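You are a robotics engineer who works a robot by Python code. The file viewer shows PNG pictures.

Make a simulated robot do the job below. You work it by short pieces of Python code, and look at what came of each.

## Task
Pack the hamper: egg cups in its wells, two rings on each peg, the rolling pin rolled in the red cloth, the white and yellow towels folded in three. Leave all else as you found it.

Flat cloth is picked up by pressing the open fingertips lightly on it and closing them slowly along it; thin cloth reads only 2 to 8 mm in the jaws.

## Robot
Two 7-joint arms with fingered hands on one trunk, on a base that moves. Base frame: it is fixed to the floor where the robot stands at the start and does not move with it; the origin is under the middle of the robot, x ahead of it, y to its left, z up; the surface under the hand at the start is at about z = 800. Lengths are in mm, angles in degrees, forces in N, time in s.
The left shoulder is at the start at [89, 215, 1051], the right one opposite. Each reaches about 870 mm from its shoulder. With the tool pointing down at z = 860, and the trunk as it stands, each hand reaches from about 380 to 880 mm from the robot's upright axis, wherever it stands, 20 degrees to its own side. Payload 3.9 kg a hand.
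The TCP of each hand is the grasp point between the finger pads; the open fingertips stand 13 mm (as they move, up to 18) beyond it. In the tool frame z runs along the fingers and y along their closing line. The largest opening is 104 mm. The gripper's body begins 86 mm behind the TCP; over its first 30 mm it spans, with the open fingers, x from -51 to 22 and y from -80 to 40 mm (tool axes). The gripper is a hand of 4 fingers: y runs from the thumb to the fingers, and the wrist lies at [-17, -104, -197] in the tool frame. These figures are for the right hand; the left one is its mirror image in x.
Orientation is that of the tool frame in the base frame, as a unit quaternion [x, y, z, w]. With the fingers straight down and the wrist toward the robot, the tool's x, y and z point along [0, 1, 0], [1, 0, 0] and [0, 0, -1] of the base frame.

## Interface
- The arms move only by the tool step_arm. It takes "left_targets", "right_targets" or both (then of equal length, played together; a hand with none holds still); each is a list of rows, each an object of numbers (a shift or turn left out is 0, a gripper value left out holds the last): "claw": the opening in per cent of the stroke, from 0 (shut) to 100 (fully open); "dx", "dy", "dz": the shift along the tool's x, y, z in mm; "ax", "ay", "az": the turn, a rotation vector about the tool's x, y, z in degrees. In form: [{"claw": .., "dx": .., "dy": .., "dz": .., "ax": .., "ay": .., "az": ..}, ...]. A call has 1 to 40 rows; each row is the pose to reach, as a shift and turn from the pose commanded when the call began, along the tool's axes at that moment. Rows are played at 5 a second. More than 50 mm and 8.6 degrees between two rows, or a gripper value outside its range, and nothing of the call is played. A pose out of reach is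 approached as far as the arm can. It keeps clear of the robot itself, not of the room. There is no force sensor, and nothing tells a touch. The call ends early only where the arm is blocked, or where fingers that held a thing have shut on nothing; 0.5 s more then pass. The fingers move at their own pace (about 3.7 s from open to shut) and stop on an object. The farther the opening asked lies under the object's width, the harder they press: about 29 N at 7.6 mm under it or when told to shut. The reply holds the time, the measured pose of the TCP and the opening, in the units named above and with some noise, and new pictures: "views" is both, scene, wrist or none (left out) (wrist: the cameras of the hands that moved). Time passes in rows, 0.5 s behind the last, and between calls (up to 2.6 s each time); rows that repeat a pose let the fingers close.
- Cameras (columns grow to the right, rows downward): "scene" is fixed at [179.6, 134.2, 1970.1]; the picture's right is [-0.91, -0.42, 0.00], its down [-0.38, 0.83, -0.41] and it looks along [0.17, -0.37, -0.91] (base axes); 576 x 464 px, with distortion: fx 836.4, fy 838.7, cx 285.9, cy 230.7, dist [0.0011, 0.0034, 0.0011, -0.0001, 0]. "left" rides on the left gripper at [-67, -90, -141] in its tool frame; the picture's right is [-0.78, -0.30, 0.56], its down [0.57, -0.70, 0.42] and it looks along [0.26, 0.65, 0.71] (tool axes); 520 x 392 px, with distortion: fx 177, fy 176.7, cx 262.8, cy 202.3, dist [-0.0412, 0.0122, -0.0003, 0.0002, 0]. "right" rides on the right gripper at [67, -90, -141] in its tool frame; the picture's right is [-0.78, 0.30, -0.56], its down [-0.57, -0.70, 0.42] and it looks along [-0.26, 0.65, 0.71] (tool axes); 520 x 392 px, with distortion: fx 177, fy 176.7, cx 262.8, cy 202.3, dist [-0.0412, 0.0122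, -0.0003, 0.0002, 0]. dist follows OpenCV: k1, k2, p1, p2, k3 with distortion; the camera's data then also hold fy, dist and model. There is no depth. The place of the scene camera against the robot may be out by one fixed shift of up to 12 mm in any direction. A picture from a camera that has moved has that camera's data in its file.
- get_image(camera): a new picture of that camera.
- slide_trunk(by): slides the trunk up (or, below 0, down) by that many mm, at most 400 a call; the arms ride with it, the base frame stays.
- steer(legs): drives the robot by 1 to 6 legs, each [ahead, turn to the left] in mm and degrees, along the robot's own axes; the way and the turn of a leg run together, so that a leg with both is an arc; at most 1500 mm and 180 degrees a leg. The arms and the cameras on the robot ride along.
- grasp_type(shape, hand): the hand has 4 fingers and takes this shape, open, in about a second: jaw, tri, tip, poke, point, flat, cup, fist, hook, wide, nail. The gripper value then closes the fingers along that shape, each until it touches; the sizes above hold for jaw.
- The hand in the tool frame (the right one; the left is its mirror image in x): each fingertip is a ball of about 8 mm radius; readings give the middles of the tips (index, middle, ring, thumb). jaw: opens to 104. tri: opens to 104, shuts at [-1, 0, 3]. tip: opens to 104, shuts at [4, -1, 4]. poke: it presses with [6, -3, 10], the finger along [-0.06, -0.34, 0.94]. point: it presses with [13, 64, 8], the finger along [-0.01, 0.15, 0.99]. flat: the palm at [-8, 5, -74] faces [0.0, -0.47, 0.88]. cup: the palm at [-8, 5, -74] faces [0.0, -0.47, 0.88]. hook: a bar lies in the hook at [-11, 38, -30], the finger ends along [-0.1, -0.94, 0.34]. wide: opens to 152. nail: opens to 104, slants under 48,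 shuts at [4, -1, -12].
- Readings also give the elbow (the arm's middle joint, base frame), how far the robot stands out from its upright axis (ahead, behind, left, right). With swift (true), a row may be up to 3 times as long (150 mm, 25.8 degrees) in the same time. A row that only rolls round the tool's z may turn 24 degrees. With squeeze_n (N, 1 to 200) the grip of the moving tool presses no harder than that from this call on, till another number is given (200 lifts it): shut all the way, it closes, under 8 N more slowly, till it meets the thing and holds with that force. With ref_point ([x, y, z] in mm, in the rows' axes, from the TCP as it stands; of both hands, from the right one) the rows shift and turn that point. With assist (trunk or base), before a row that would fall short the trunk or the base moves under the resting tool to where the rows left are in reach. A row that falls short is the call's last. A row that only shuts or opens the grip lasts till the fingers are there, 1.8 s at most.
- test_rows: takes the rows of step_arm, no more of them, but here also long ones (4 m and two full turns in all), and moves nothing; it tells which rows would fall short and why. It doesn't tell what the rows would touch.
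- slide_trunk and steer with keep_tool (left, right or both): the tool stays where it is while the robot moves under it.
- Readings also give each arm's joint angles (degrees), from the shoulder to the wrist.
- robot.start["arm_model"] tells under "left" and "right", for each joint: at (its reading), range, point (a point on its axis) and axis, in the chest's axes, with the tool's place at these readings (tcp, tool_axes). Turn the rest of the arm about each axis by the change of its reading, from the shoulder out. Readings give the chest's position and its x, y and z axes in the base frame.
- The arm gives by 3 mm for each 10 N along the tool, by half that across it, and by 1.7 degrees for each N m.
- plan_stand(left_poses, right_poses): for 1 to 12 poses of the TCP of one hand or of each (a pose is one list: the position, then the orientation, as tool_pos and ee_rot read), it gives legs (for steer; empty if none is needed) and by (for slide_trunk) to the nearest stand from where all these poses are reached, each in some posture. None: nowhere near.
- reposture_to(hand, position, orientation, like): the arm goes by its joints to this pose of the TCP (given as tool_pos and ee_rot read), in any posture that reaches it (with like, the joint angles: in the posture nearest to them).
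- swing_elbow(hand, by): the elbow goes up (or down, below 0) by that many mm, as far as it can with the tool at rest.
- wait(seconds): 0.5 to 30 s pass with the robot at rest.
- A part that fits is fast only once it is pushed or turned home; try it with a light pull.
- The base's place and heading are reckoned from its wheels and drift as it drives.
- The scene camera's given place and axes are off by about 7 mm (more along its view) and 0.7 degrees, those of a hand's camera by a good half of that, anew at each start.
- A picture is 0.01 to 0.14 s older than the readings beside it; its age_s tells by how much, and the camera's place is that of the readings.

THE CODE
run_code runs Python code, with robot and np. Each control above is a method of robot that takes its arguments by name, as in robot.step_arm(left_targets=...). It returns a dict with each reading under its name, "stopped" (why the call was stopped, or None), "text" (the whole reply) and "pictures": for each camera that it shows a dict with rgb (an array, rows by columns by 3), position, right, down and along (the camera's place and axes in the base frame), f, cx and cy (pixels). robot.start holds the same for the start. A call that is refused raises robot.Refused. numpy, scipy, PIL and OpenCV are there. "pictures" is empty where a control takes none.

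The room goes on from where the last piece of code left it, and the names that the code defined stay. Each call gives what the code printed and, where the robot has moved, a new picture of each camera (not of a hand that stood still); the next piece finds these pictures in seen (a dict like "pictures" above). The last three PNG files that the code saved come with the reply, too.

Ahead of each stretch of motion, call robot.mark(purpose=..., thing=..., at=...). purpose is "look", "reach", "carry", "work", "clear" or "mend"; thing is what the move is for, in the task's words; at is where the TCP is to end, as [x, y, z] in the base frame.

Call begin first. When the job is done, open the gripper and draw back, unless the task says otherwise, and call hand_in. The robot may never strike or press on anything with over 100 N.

Request:
begin()

```text
The code runs in /workdir/runs/start0.
time_s: 0.0
left_tool_pos: [600.2, -95.1, 1047.3]
left_ee_rot: [0.707, 0.707, -0.003, 0.001]
left_opening: 103.7
left_shape: jaw
left_fingertips: [[-12.0, 59.2, 3.0], [10.8, 60.5, 4.2], [35.1, 60.2, -0.2], [-0.4, -59.8, 1.1]]
left_joint angles: [110.5, 31.6, -69.3, 65.0, -102.8, 86.7, -123.0]
left_elbow: [354.0, 224.9, 1168.9]
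right_tool_pos: [333.9, -508.3, 956.5]
right_ee_rot: [0.708, 0.706, 0.002, 0.002]
right_opening: 103.7
right_shape: jaw
right_fingertips: [[11.6, 59.0, 3.3], [-11.4, 60.0, 3.1], [-35.9, 59.3, 0.5], [-0.4, -59.7, 1.5]]
right_joint angles: [-24.4, 56.2, 65.1, 131.9, 83.5, -99.8, 6.9]
right_elbow: [-13.0, -474.0, 900.0]
trunk travel left (down, up): [-477.0, 463.0]
robot x, y, heading: [-1.2, -3.3, 0.1]
stands out: [680.0, 240.0, 300.0, 560.0]
chest position: [0.2, -0.1, 1023.8]
chest axes: [[1.0, 0.0, -0.0001], [0.0, 1.0, 0.0002], [0.0001, -0.0002, 1.0]]
at 0 s; pictures: scene, right, left
```

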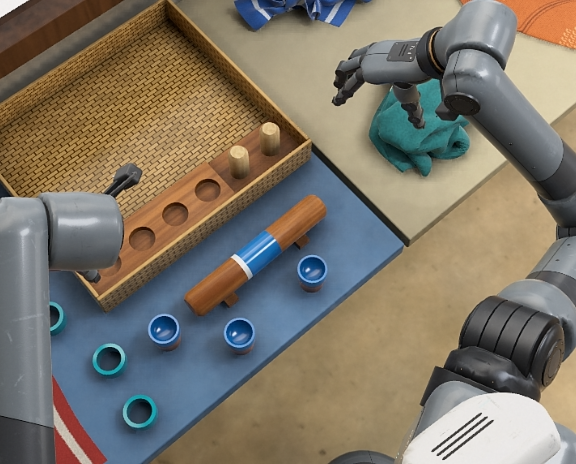

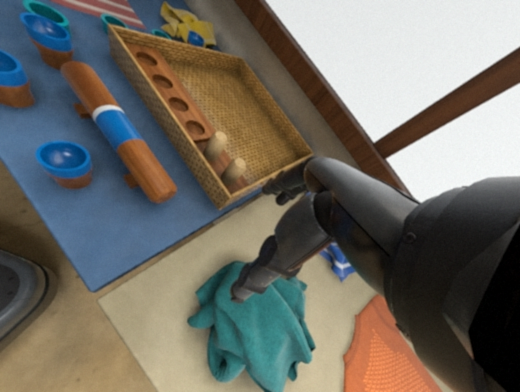

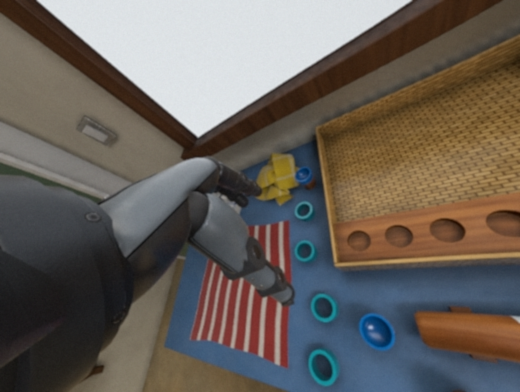

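```python
import numpy as np, cv2, json
from PIL import Image
s=robot.start
print(s.keys())
print(s['text'])
for k,p in s['pictures'].items():
    print(k,{kk:(vv if kk!='rgb' else vv.shape) for kk,vv in p.items()})
    Image.fromarray(p['rgb']).resize((p['rgb'].shape[1]*3,p['rgb'].shape[0]*3),Image.LANCZOS).save(f'start_{k}.png')
print(s['arm_model'])
print([m for m in dir(robot) if not m.startswith('_')])
```

```text
dict_keys(['stopped', 'text', 'time_s', 'left_tool_pos', 'left_ee_rot', 'left_opening', 'left_shape', 'left_fingertips', 'left_joint angles', 'left_elbow', 'right_tool_pos', 'right_ee_rot', 'right_opening', 'right_shape', 'right_fingertips', 'right_joint angles', 'right_elbow', 'trunk travel left (down, up)', 'robot x, y, heading', 'stands out', 'chest position', 'chest axes', 'pictures', 'arm_model'])
time_s: 0.0
left_tool_pos: [600.2, -95.1, 1047.3]
left_ee_rot: [0.707, 0.707, -0.003, 0.001]
left_opening: 103.7
left_shape: jaw
left_fingertips: [[-12.0, 59.2, 3.0], [10.8, 60.5, 4.2], [35.1, 60.2, -0.2], [-0.4, -59.8, 1.1]]
left_joint angles: [110.5, 31.6, -69.3, 65.0, -102.8, 86.7, -123.0]
left_elbow: [354.0, 224.9, 1168.9]
right_tool_pos: [333.9, -508.3, 956.5]
right_ee_rot: [0.708, 0.706, 0.002, 0.002]
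right_opening: 103.7
right_shape: jaw
right_fingertips: [[11.6, 59.0, 3.3], [-11.4, 60.0, 3.1], [-35.9, 59.3, 0.5], [-0.4, -59.7, 1.5]]
right_joint angles: [-24.4, 56.2, 65.1, 131.9, 83.5, -99.8, 6.9]
right_elbow: [-13.0, -474.0, 900.0]
trunk travel left (down, up): [-477.0, 463.0]
robot x, y, heading: [-1.2, -3.3, 0.1]
stands out: [680.0, 240.0, 300.0, 560.0]
chest position: [0.2, -0.1, 1023.8]
chest axes: [[1.0, 0.0, -0.0001], [0.0, 1.0, 0.0002], [0.0001, -0.0002, 1.0]]
scene {'position': array([ 179.6,  134.2, 1970.1]), 'right': array([-0.9098, -0.4151,  0.    ]), 'down': array([-0.3783,  0.8291, -0.4116]), 'along': array([ 0.1709, -0.3745, -0.9114]), 'f': 836.4, 'cx': 285.9, 'cy': 230.7, 'fy': 838.7, 'dist': array([ 0.0011,  0.0034,  0.0011, -0.0001,  0.    ]), 'model': 'radial', 'age_s': 0.099, 'rgb': (464, 576, 3)}
right {'position': array([ 243.7, -440.9, 1096.6]), 'right': array([ 0.2918, -0.7769,  0.5579]), 'down': array([-0.7012, -0.5705, -0.4277]), 'along': array([ 0.6505, -0.2664, -0.7113]), 'f': 177.0, 'cx': 262.8, 'cy': 202.3, 'fy': 176.7, 'dist': array([-0.0412,  0.0122, -0.0003,  0.0002,  0.    ]), 'model': 'radial', 'age_s': 0.108, 'rgb': (392, 520, 3)}
left {'position': array([ 510.6, -160.7, 1188.4]), 'right': array([-0.2991, -0.7781, -0.5524]), 'down': array([-0.7033,  0.5711, -0.4236]), 'along': array([ 0.645 ,  0.2618, -0.718 ]), 'f': 177.0, 'cx': 262.8, 'cy': 202.3, 'fy': 176.7, 'dist': array([-0.0412,  0.0122, -0.0003,  0.0002,  0.    ]), 'model': 'radial', 'age_s': 0.094, 'rgb': (392, 520, 3)}
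{'left': {'at': [110.51, 31.62, -69.26, 64.96, -102.78, 86.69, -123.01], 'range': [[-66.0, 170.0], [-23.0, 147.0], [-147.0, 147.0], [2.0, 144.0], [-164.0, 164.0], [-115.0, 115.0], [-172.0, 172.0]], 'point': [[69.9, 153.7, 0.1], [89.1, 215.0, 26.5], [167.8, 227.0, 61.1], [354.2, 225.5, 145.4], [428.7, 150.5, 185.5], [496.1, -77.0, 220.5], [529.0, -77.2, 176.5]], 'axis': [[0.0, -0.9554, -0.2954], [-0.3505, -0.2766, 0.8948], [-0.907, -0.1379, -0.3979], [0.4105, -0.0781, -0.9085], [-0.4693, 0.8362, -0.2839], [0.6717, 0.5467, 0.5], [-0.5994, 0.0044, 0.8004]], 'slides': [False, False, False, False, False, False, False], 'tcp': [599.9, -94.8, 23.8], 'tool_axes': [[0.0008, 1.0, -0.0049], [1.0, -0.0008, -0.003], [-0.003, -0.0049, -1.0]]}, 'right': {'at': [-24.42, 56.23, 65.08, 131.91, 83.49, -99.76, 6.93], 'range': [[-66.0, 170.0], [-23.0, 147.0], [-147.0, 147.0], [2.0, 144.0], [-164.0, 164.0], [-115.0, 115.0], [-172.0, 172.0]], 'point': [[69.9, -153.4, 0.1], [61.4, -222.3, 1.9], [33.5, -292.7, -40.6], [-13.0, -473.8, -123.6], [65.9, -490.4, -44.3], [228.2, -524.4, 128.9], [261.5, -524.5, 85.1]], 'axis': [[0.0, -0.9553, 0.2957], [-0.9106, 0.1222, 0.3948], [-0.321, -0.8108, -0.4894], [-0.7161, -0.1303, 0.6857], [0.6757, 0.1169, 0.7279], [0.0927, -0.993, 0.0734], [0.6063, -0.0022, -0.7953]], 'slides': [False, False, False, False, False, False, False], 'tcp': [333.8, -508.0, -67.1], 'tool_axes': [[0.0033, 1.0, -0.0002], [1.0, -0.0033, 0.0056], [0.0056, -0.0003, -1.0]]}}
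['Refused', 'start']
at 0 s; pictures: start_scene.png, start_right.png, start_left.png
```

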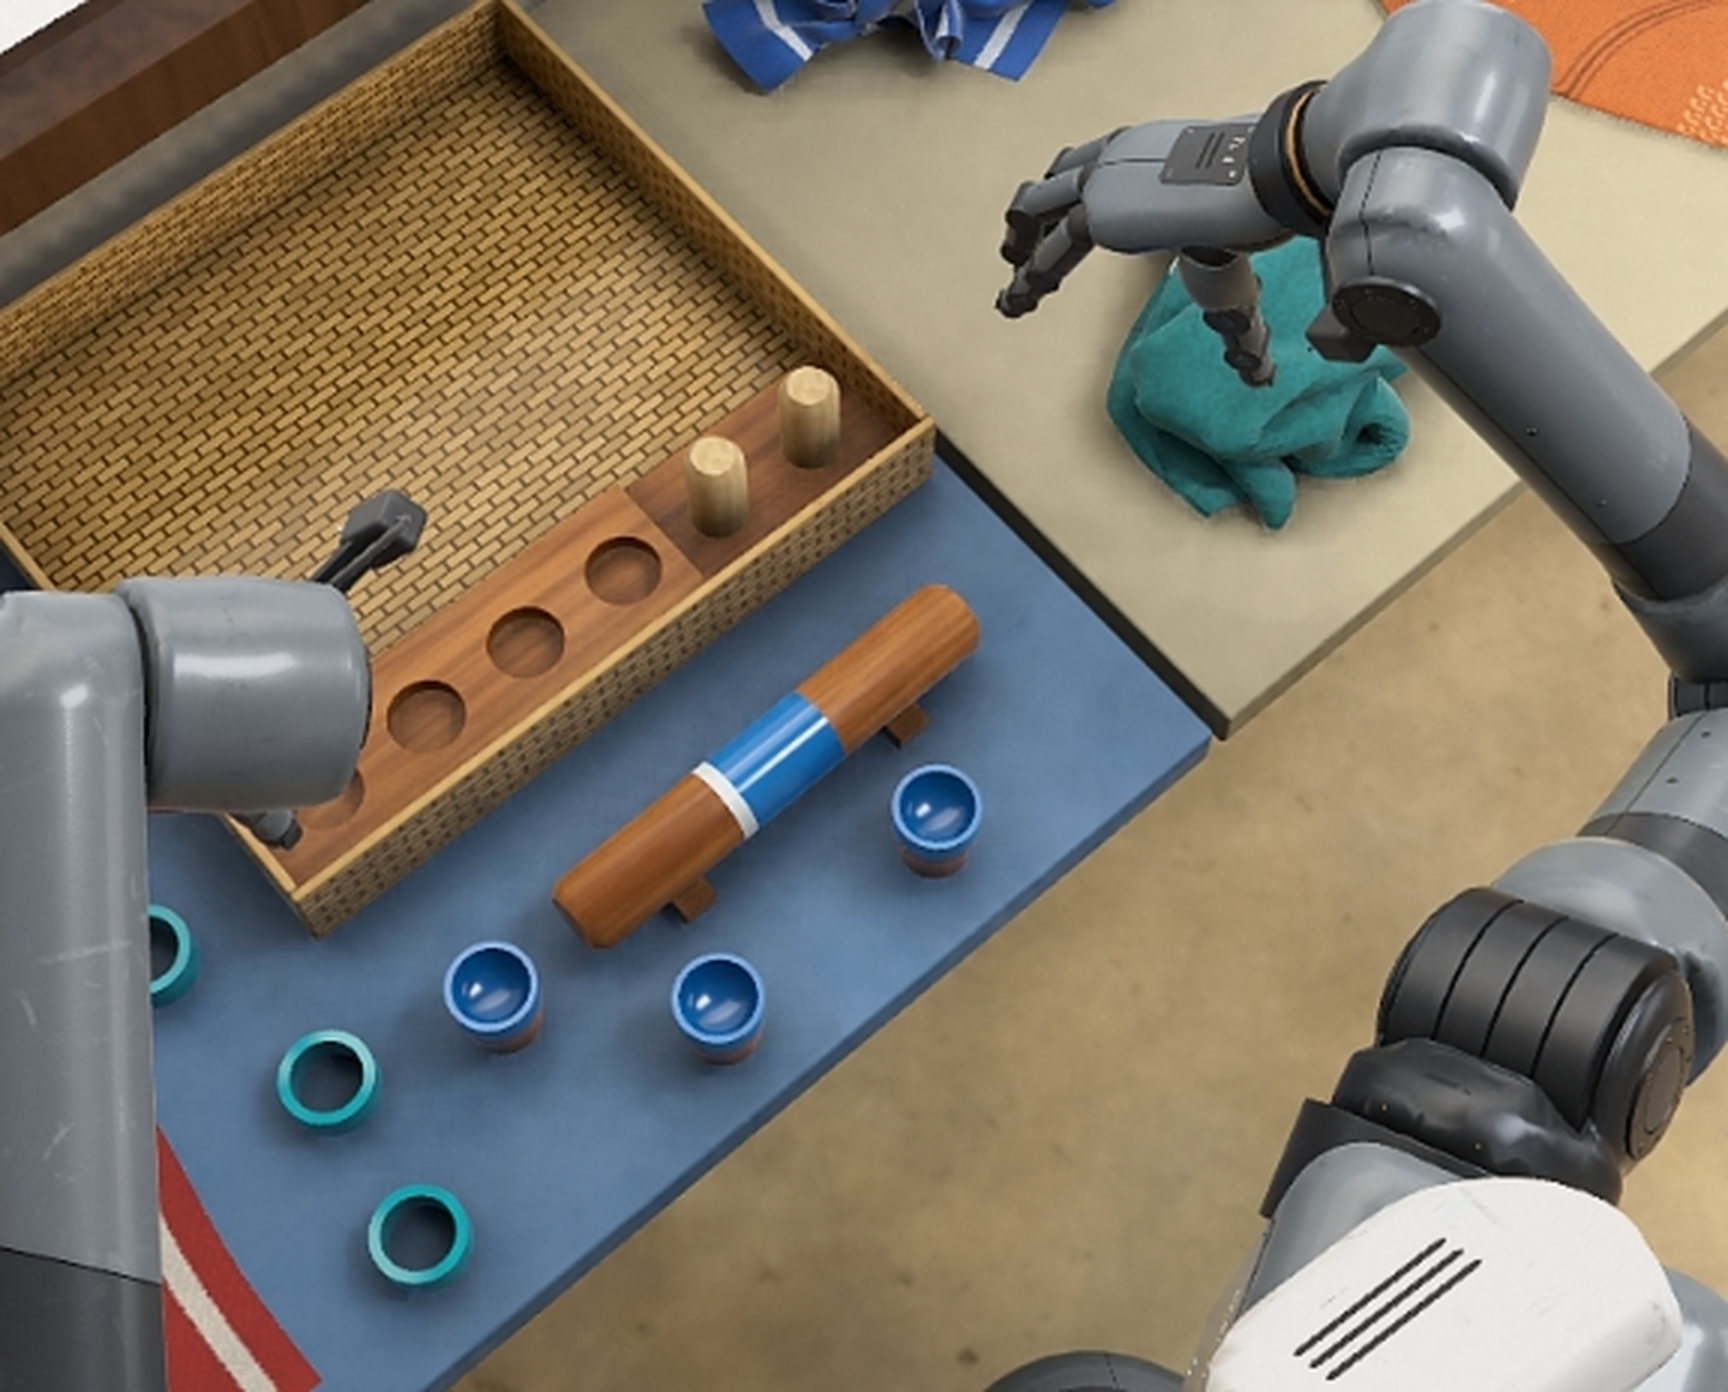

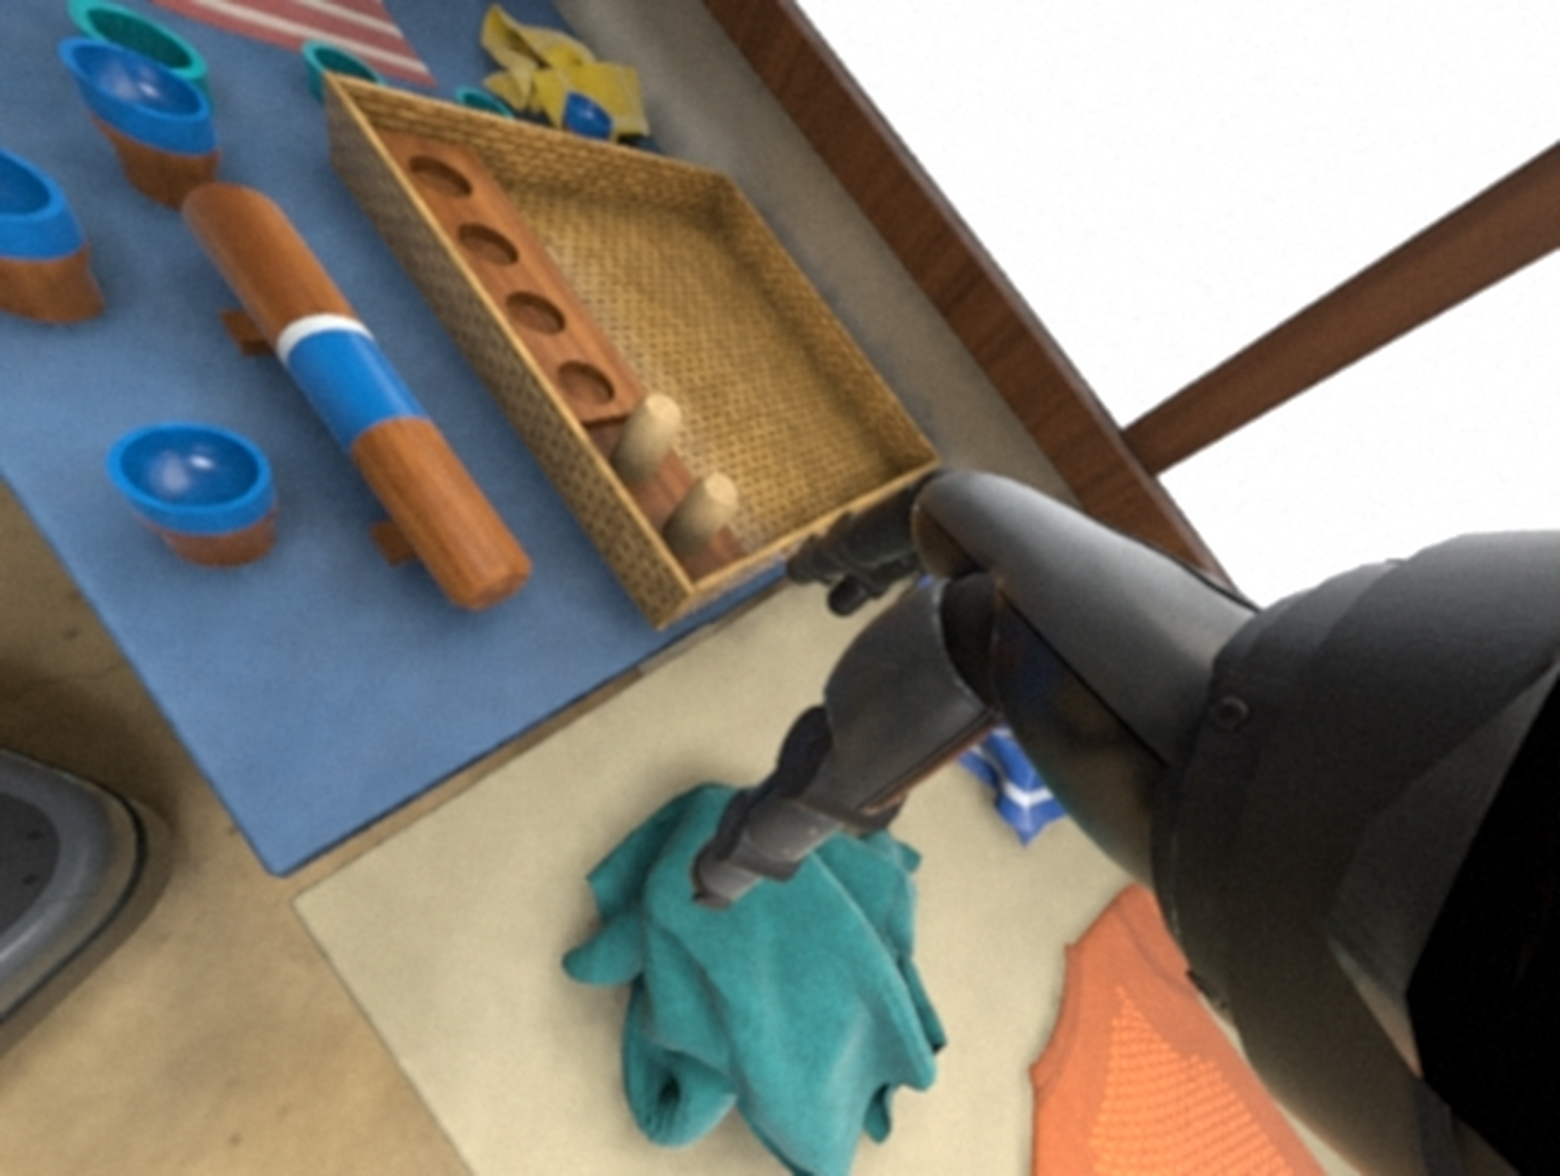

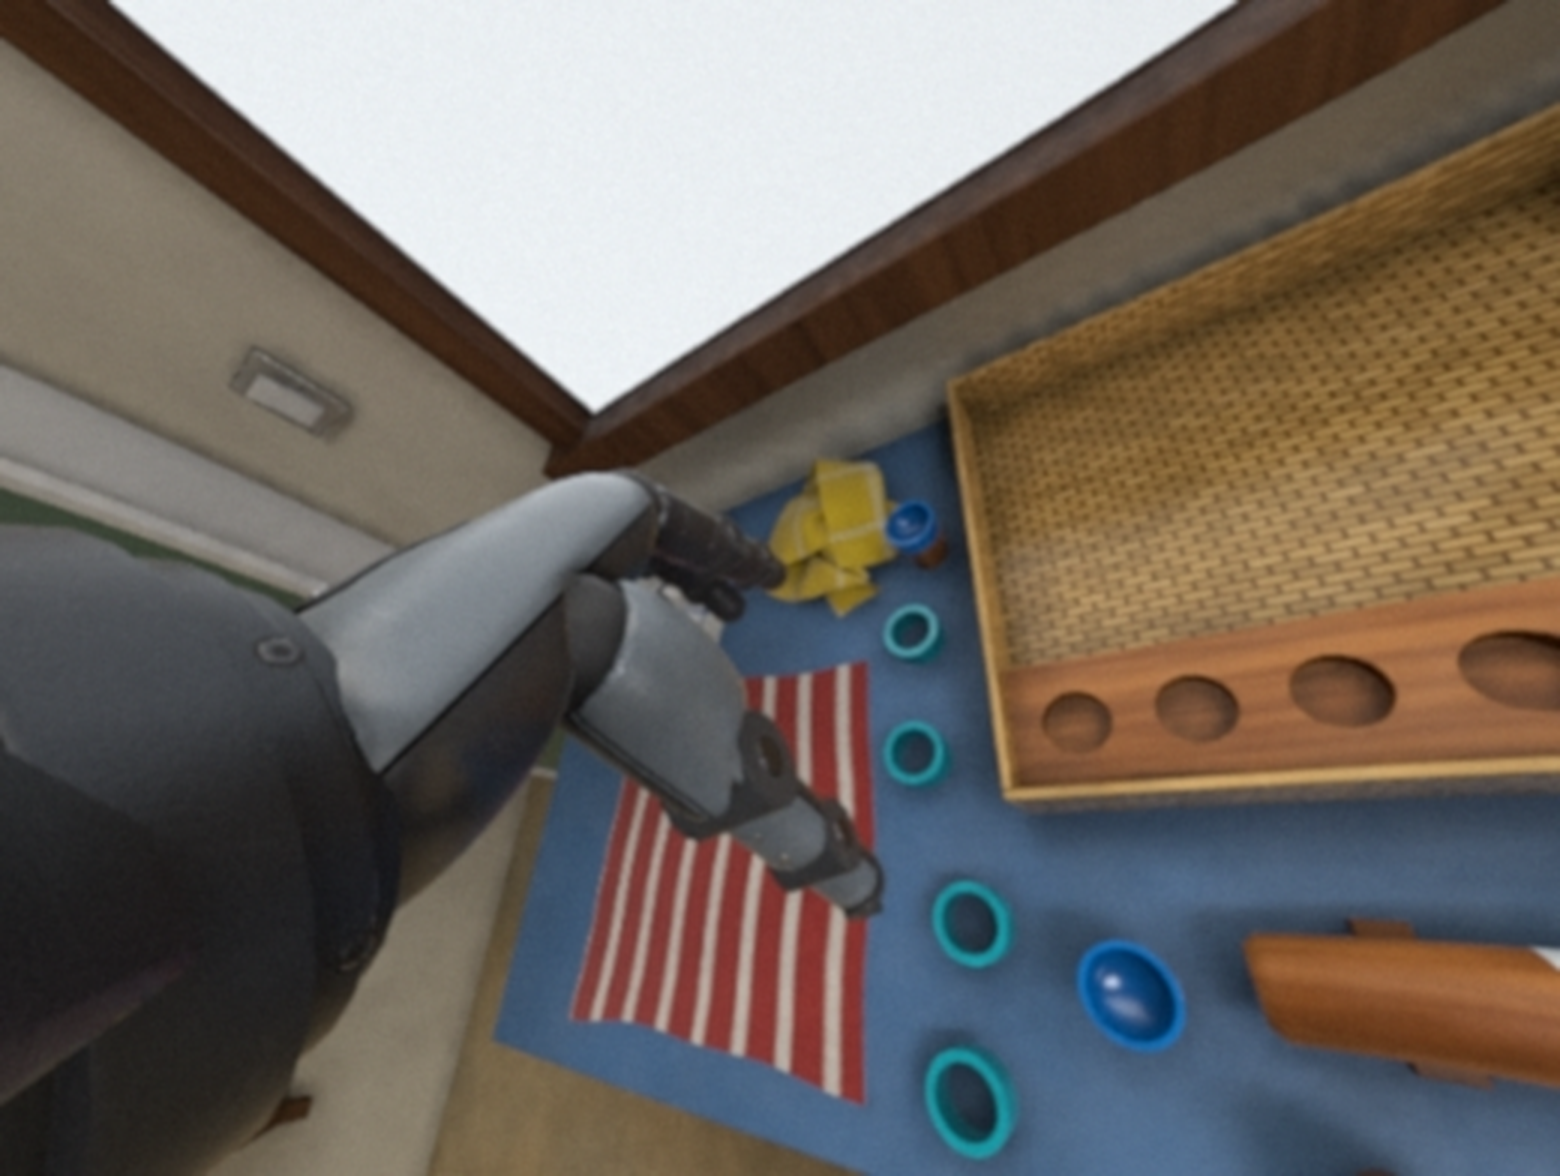

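```python
from scipy.spatial.transform import Rotation as Rot, Slerp
from PIL import ImageDraw
def Kof(p): return np.array([[p['f'],0,p['cx']],[0,p.get('fy',p['f']),p['cy']],[0,0,1.]])
def Rof(p): 
    R=np.array([p['right'],p['down'],p['along']],float)
    u,_,vt=np.linalg.svd(R); return u@vt
def proj(p,X):
    X=np.atleast_2d(np.array(X,float))
    c=(X-p['position'])@Rof(p).T
    x=c[:,0]/c[:,2];y=c[:,1]/c[:,2]
    k1,k2,p1,p2,k3=p['dist'];r2=x*x+y*y
    f=1+k1*r2+k2*r2**2+k3*r2**3
    xd=x*f+2*p1*x*y+p2*(r2+2*x*x);yd=y*f+p1*(r2+2*y*y)+2*p2*x*y
    u=p['f']*xd+p['cx'];v=p['fy']*yd+p['cy']
    bad=(c[:,2]<=1)|(r2>5)
    u[bad]=-999;v[bad]=-999
    return np.stack([u,v],1)
def ray(p,uv):
    uv=np.atleast_2d(np.array(uv,float))
    n=cv2.undistortPointsIter(uv.reshape(-1,1,2),Kof(p),np.array(p['dist'],float),None,None,(cv2.TERM_CRITERIA_COUNT|cv2.TERM_CRITERIA_EPS,50,1e-9)).reshape(-1,2)
    d=np.c_[n,np.ones(len(n))]@Rof(p)
    return d/np.linalg.norm(d,axis=1,keepdims=True)
def onz(p,uv,z):
    d=ray(p,uv);t=(z-p['position'][2])/d[:,2]
    return p['position']+d*t[:,None]
def tri(obs):
    A=np.zeros((3,3));b=np.zeros(3);L=[]
    for p,uv in obs:
        d=ray(p,uv)[0];M=np.eye(3)-np.outer(d,d);A+=M;b+=M@p['position'];L.append((M,p['position']))
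    X=np.linalg.solve(A,b)
    return X,[float(np.linalg.norm(M@(X-o))) for M,o in L]
def top(p,xr,yr,z,sc=1.5,grid=50,name=None):
    # picture up = +x, left = +y
    H=int((xr[1]-xr[0])*sc);W=int((yr[1]-yr[0])*sc)
    xs=xr[1]-np.arange(H)/sc;ys=yr[1]-np.arange(W)/sc
    XX,YY=np.meshgrid(xs,ys,indexing='ij')
    uv=proj(p,np.c_[XX.ravel(),YY.ravel(),np.full(XX.size,z)]).reshape(H,W,2).astype(np.float32)
    im=cv2.remap(p['rgb'],uv[...,0],uv[...,1],cv2.INTER_CUBIC)
    I=Image.fromarray(im)
    if grid:
        d=ImageDraw.Draw(I,'RGBA')
        for x in range(int(np.ceil(xr[0]/grid))*grid,int(xr[1])+1,grid):
            r=(xr[1]-x)*sc;d.line([(0,r),(W,r)],fill=(255,255,255,70));d.text((2,r+1),str(x),fill=(255,255,0,255))
        for y in range(int(np.ceil(yr[0]/grid))*grid,int(yr[1])+1,grid):
            c=(yr[1]-y)*sc;d.line([(c,0),(c,H)],fill=(255,255,255,70));d.text((c+2,2),str(y),fill=(255,255,0,255))
    if name: I.save(name)
    return I
def crop(p,box,k=6,name='crop.png',marks=None,grid=10):
    x0,y0,x1,y1=box
    M=np.array([[1/k,0,x0],[0,1/k,y0]],float)
    im=cv2.warpAffine(p['rgb'],M,((x1-x0)*k,(y1-y0)*k),flags=cv2.INTER_CUBIC|cv2.WARP_INVERSE_MAP)
    I=Image.fromarray(im);d=ImageDraw.Draw(I,'RGBA')
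    if grid:
        for x in range(int(np.ceil(x0/grid))*grid,x1,grid):
            d.line([((x-x0)*k,0),((x-x0)*k,6)],fill=(255,255,0,255));d.text(((x-x0)*k+2,6),str(x),fill=(255,255,0,255))
        for y in range(int(np.ceil(y0/grid))*grid,y1,grid):
            d.line([(0,(y-y0)*k),(6,(y-y0)*k)],fill=(255,255,0,255));d.text((8,(y-y0)*k-4),str(y),fill=(255,255,0,255))
    if marks is not None:
        for u,v in marks:
            a,b=(u-x0)*k,(v-y0)*k;d.ellipse([a-1.5,b-1.5,a+1.5,b+1.5],fill=(255,0,255,255))
    if name:I.save(name)
    return I
P0=s['pictures']
top(P0['scene'],(100,950),(-850,200),800,1.4,name='t_scene.png')
top(P0['left'],(200,1050),(-350,750),800,1.4,name='t_left.png')
top(P0['right'],(100,1050),(-800,500),800,1.2,name='t_right.png')
```

```text
at 0 s; pictures: t_scene.png, t_left.png, t_right.png
```

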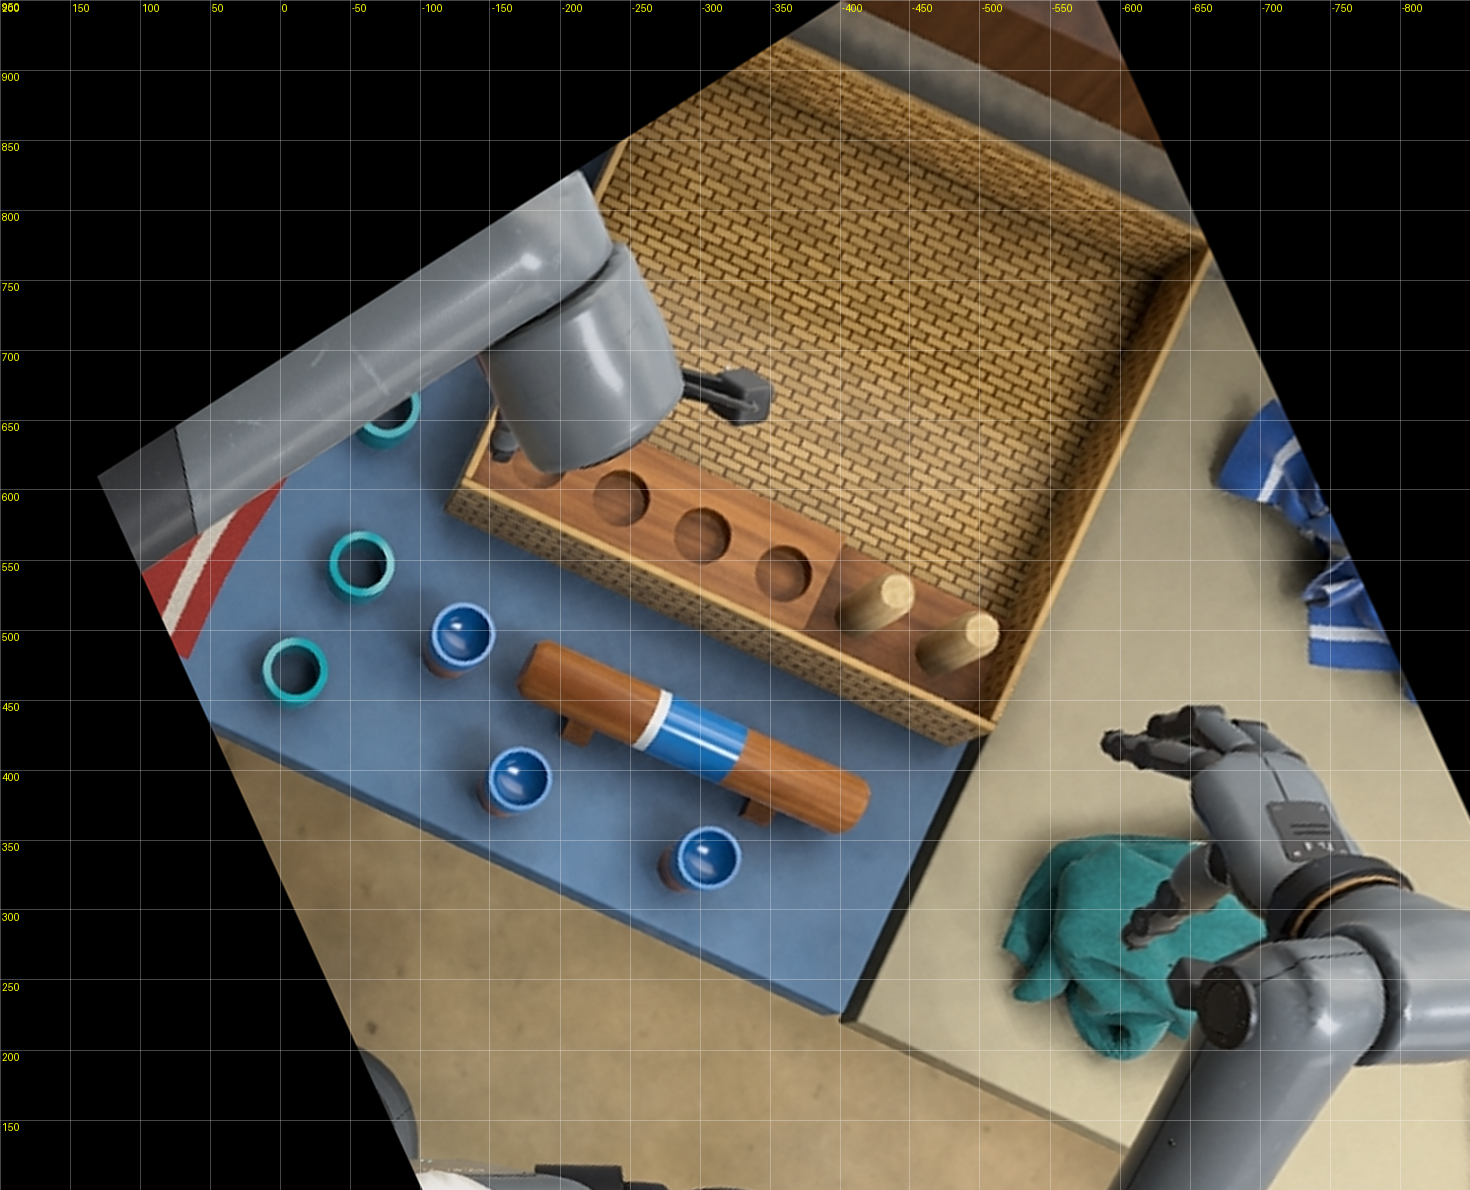

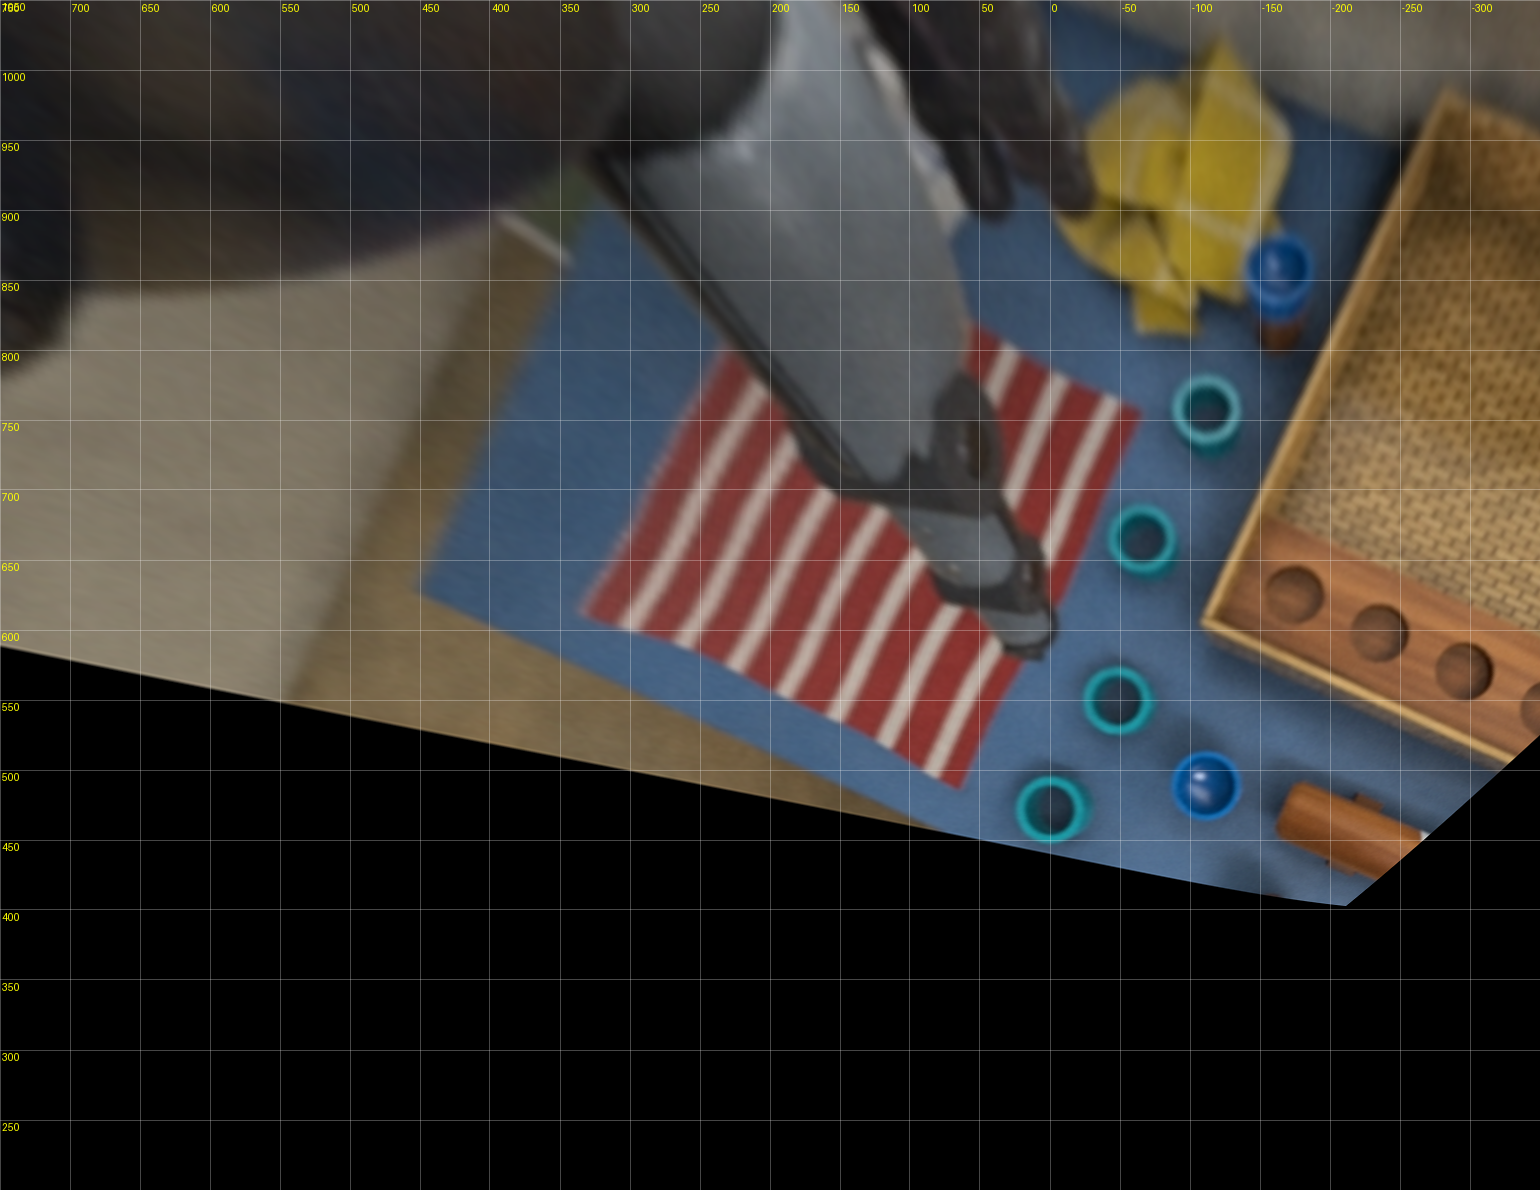

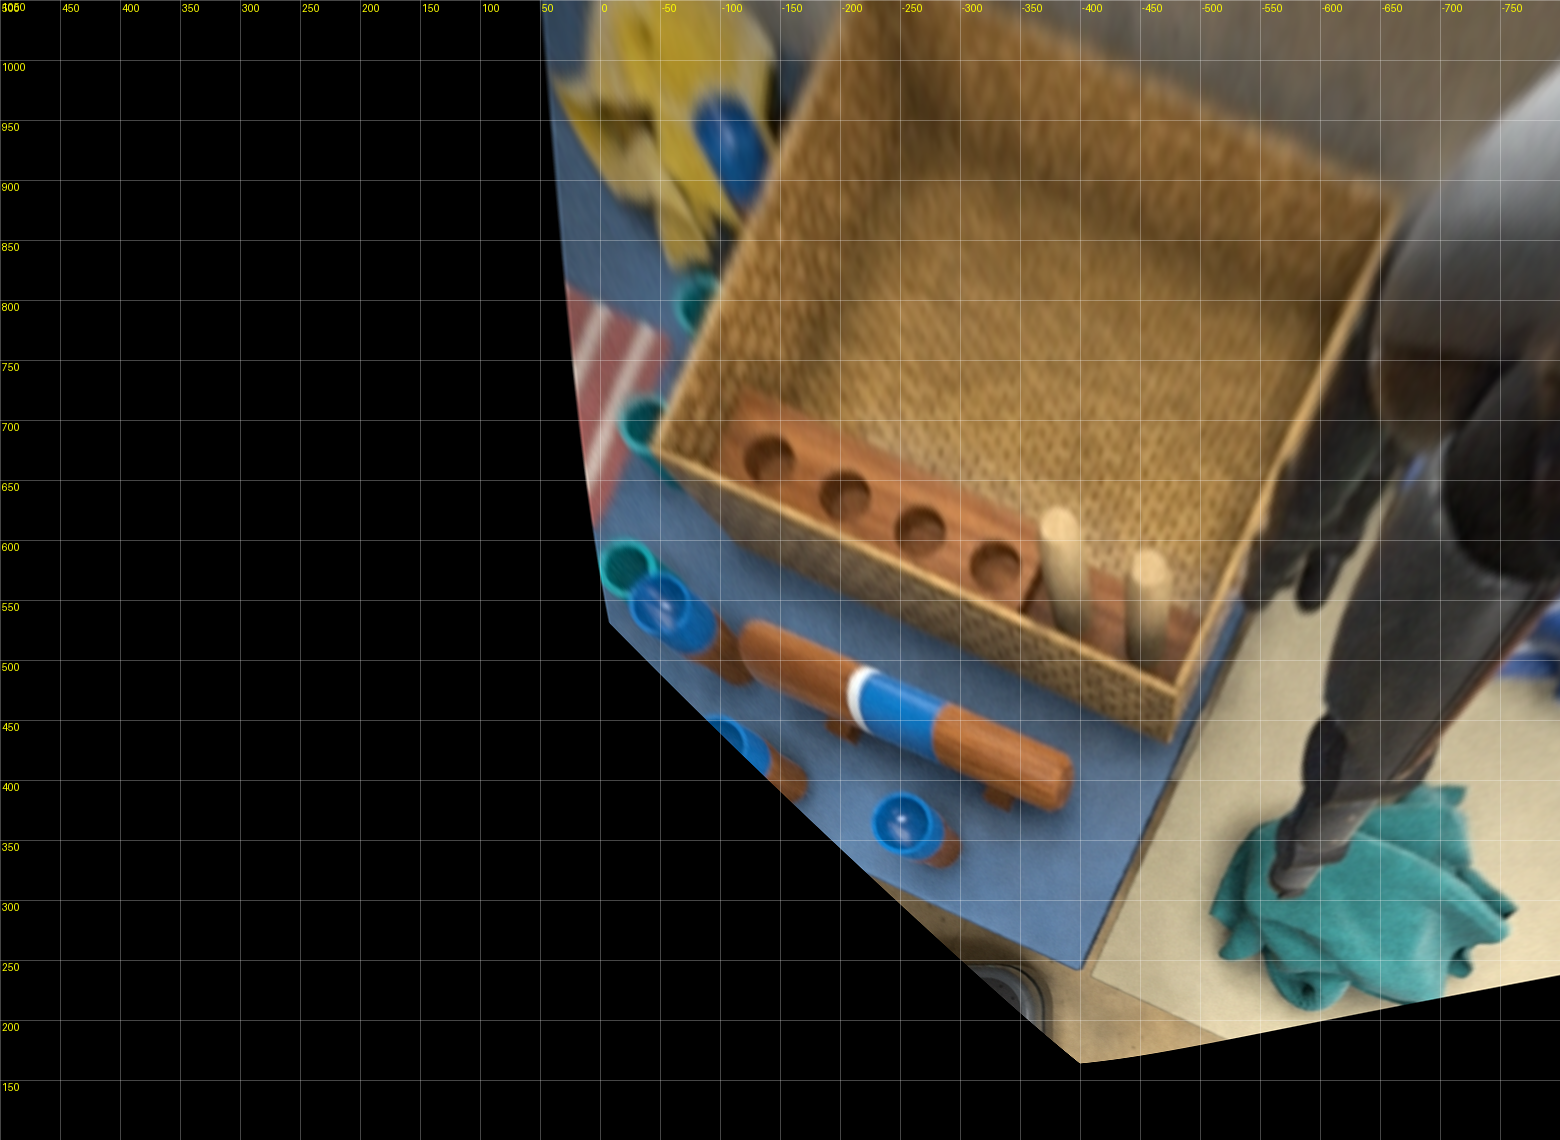

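```python
ims=[robot.get_image(camera='scene') for _ in range(6)]
print(ims[0].keys())
def avgpic(cam,n=6):
    L=[robot.get_image(camera=cam)['pictures'][cam] for _ in range(n)]
    p=dict(L[-1]); p['rgb']=np.mean([q['rgb'].astype(float) for q in L],0).round().astype(np.uint8)
    for k in ['position','right','down','along']: p[k]=np.mean([q[k] for q in L],0)
    return p
A0={c:avgpic(c) for c in ['scene','left','right']}
for c in A0: print(c,A0[c]['position'],A0[c]['along'])
crop(A0['scene'],(80,235,345,440),6,'c1.png')
crop(A0['scene'],(80,105,335,320),6,'c2.png')
crop(A0['right'],(0,0,320,300),5,'c3.png')
print(robot.get_image(camera='scene').get('time_s'))
```

```text
dict_keys(['stopped', 'text', 'taken', 'pictures'])
scene [ 179.6  134.2 1970.1] [ 0.1709 -0.3745 -0.9114]
left [ 510.6 -160.7 1188.4] [ 0.645   0.2618 -0.718 ]
right [ 243.7 -440.9 1096.6] [ 0.6505 -0.2664 -0.7113]
None
at 0 s; pictures: c1.png, c2.png, c3.png
```

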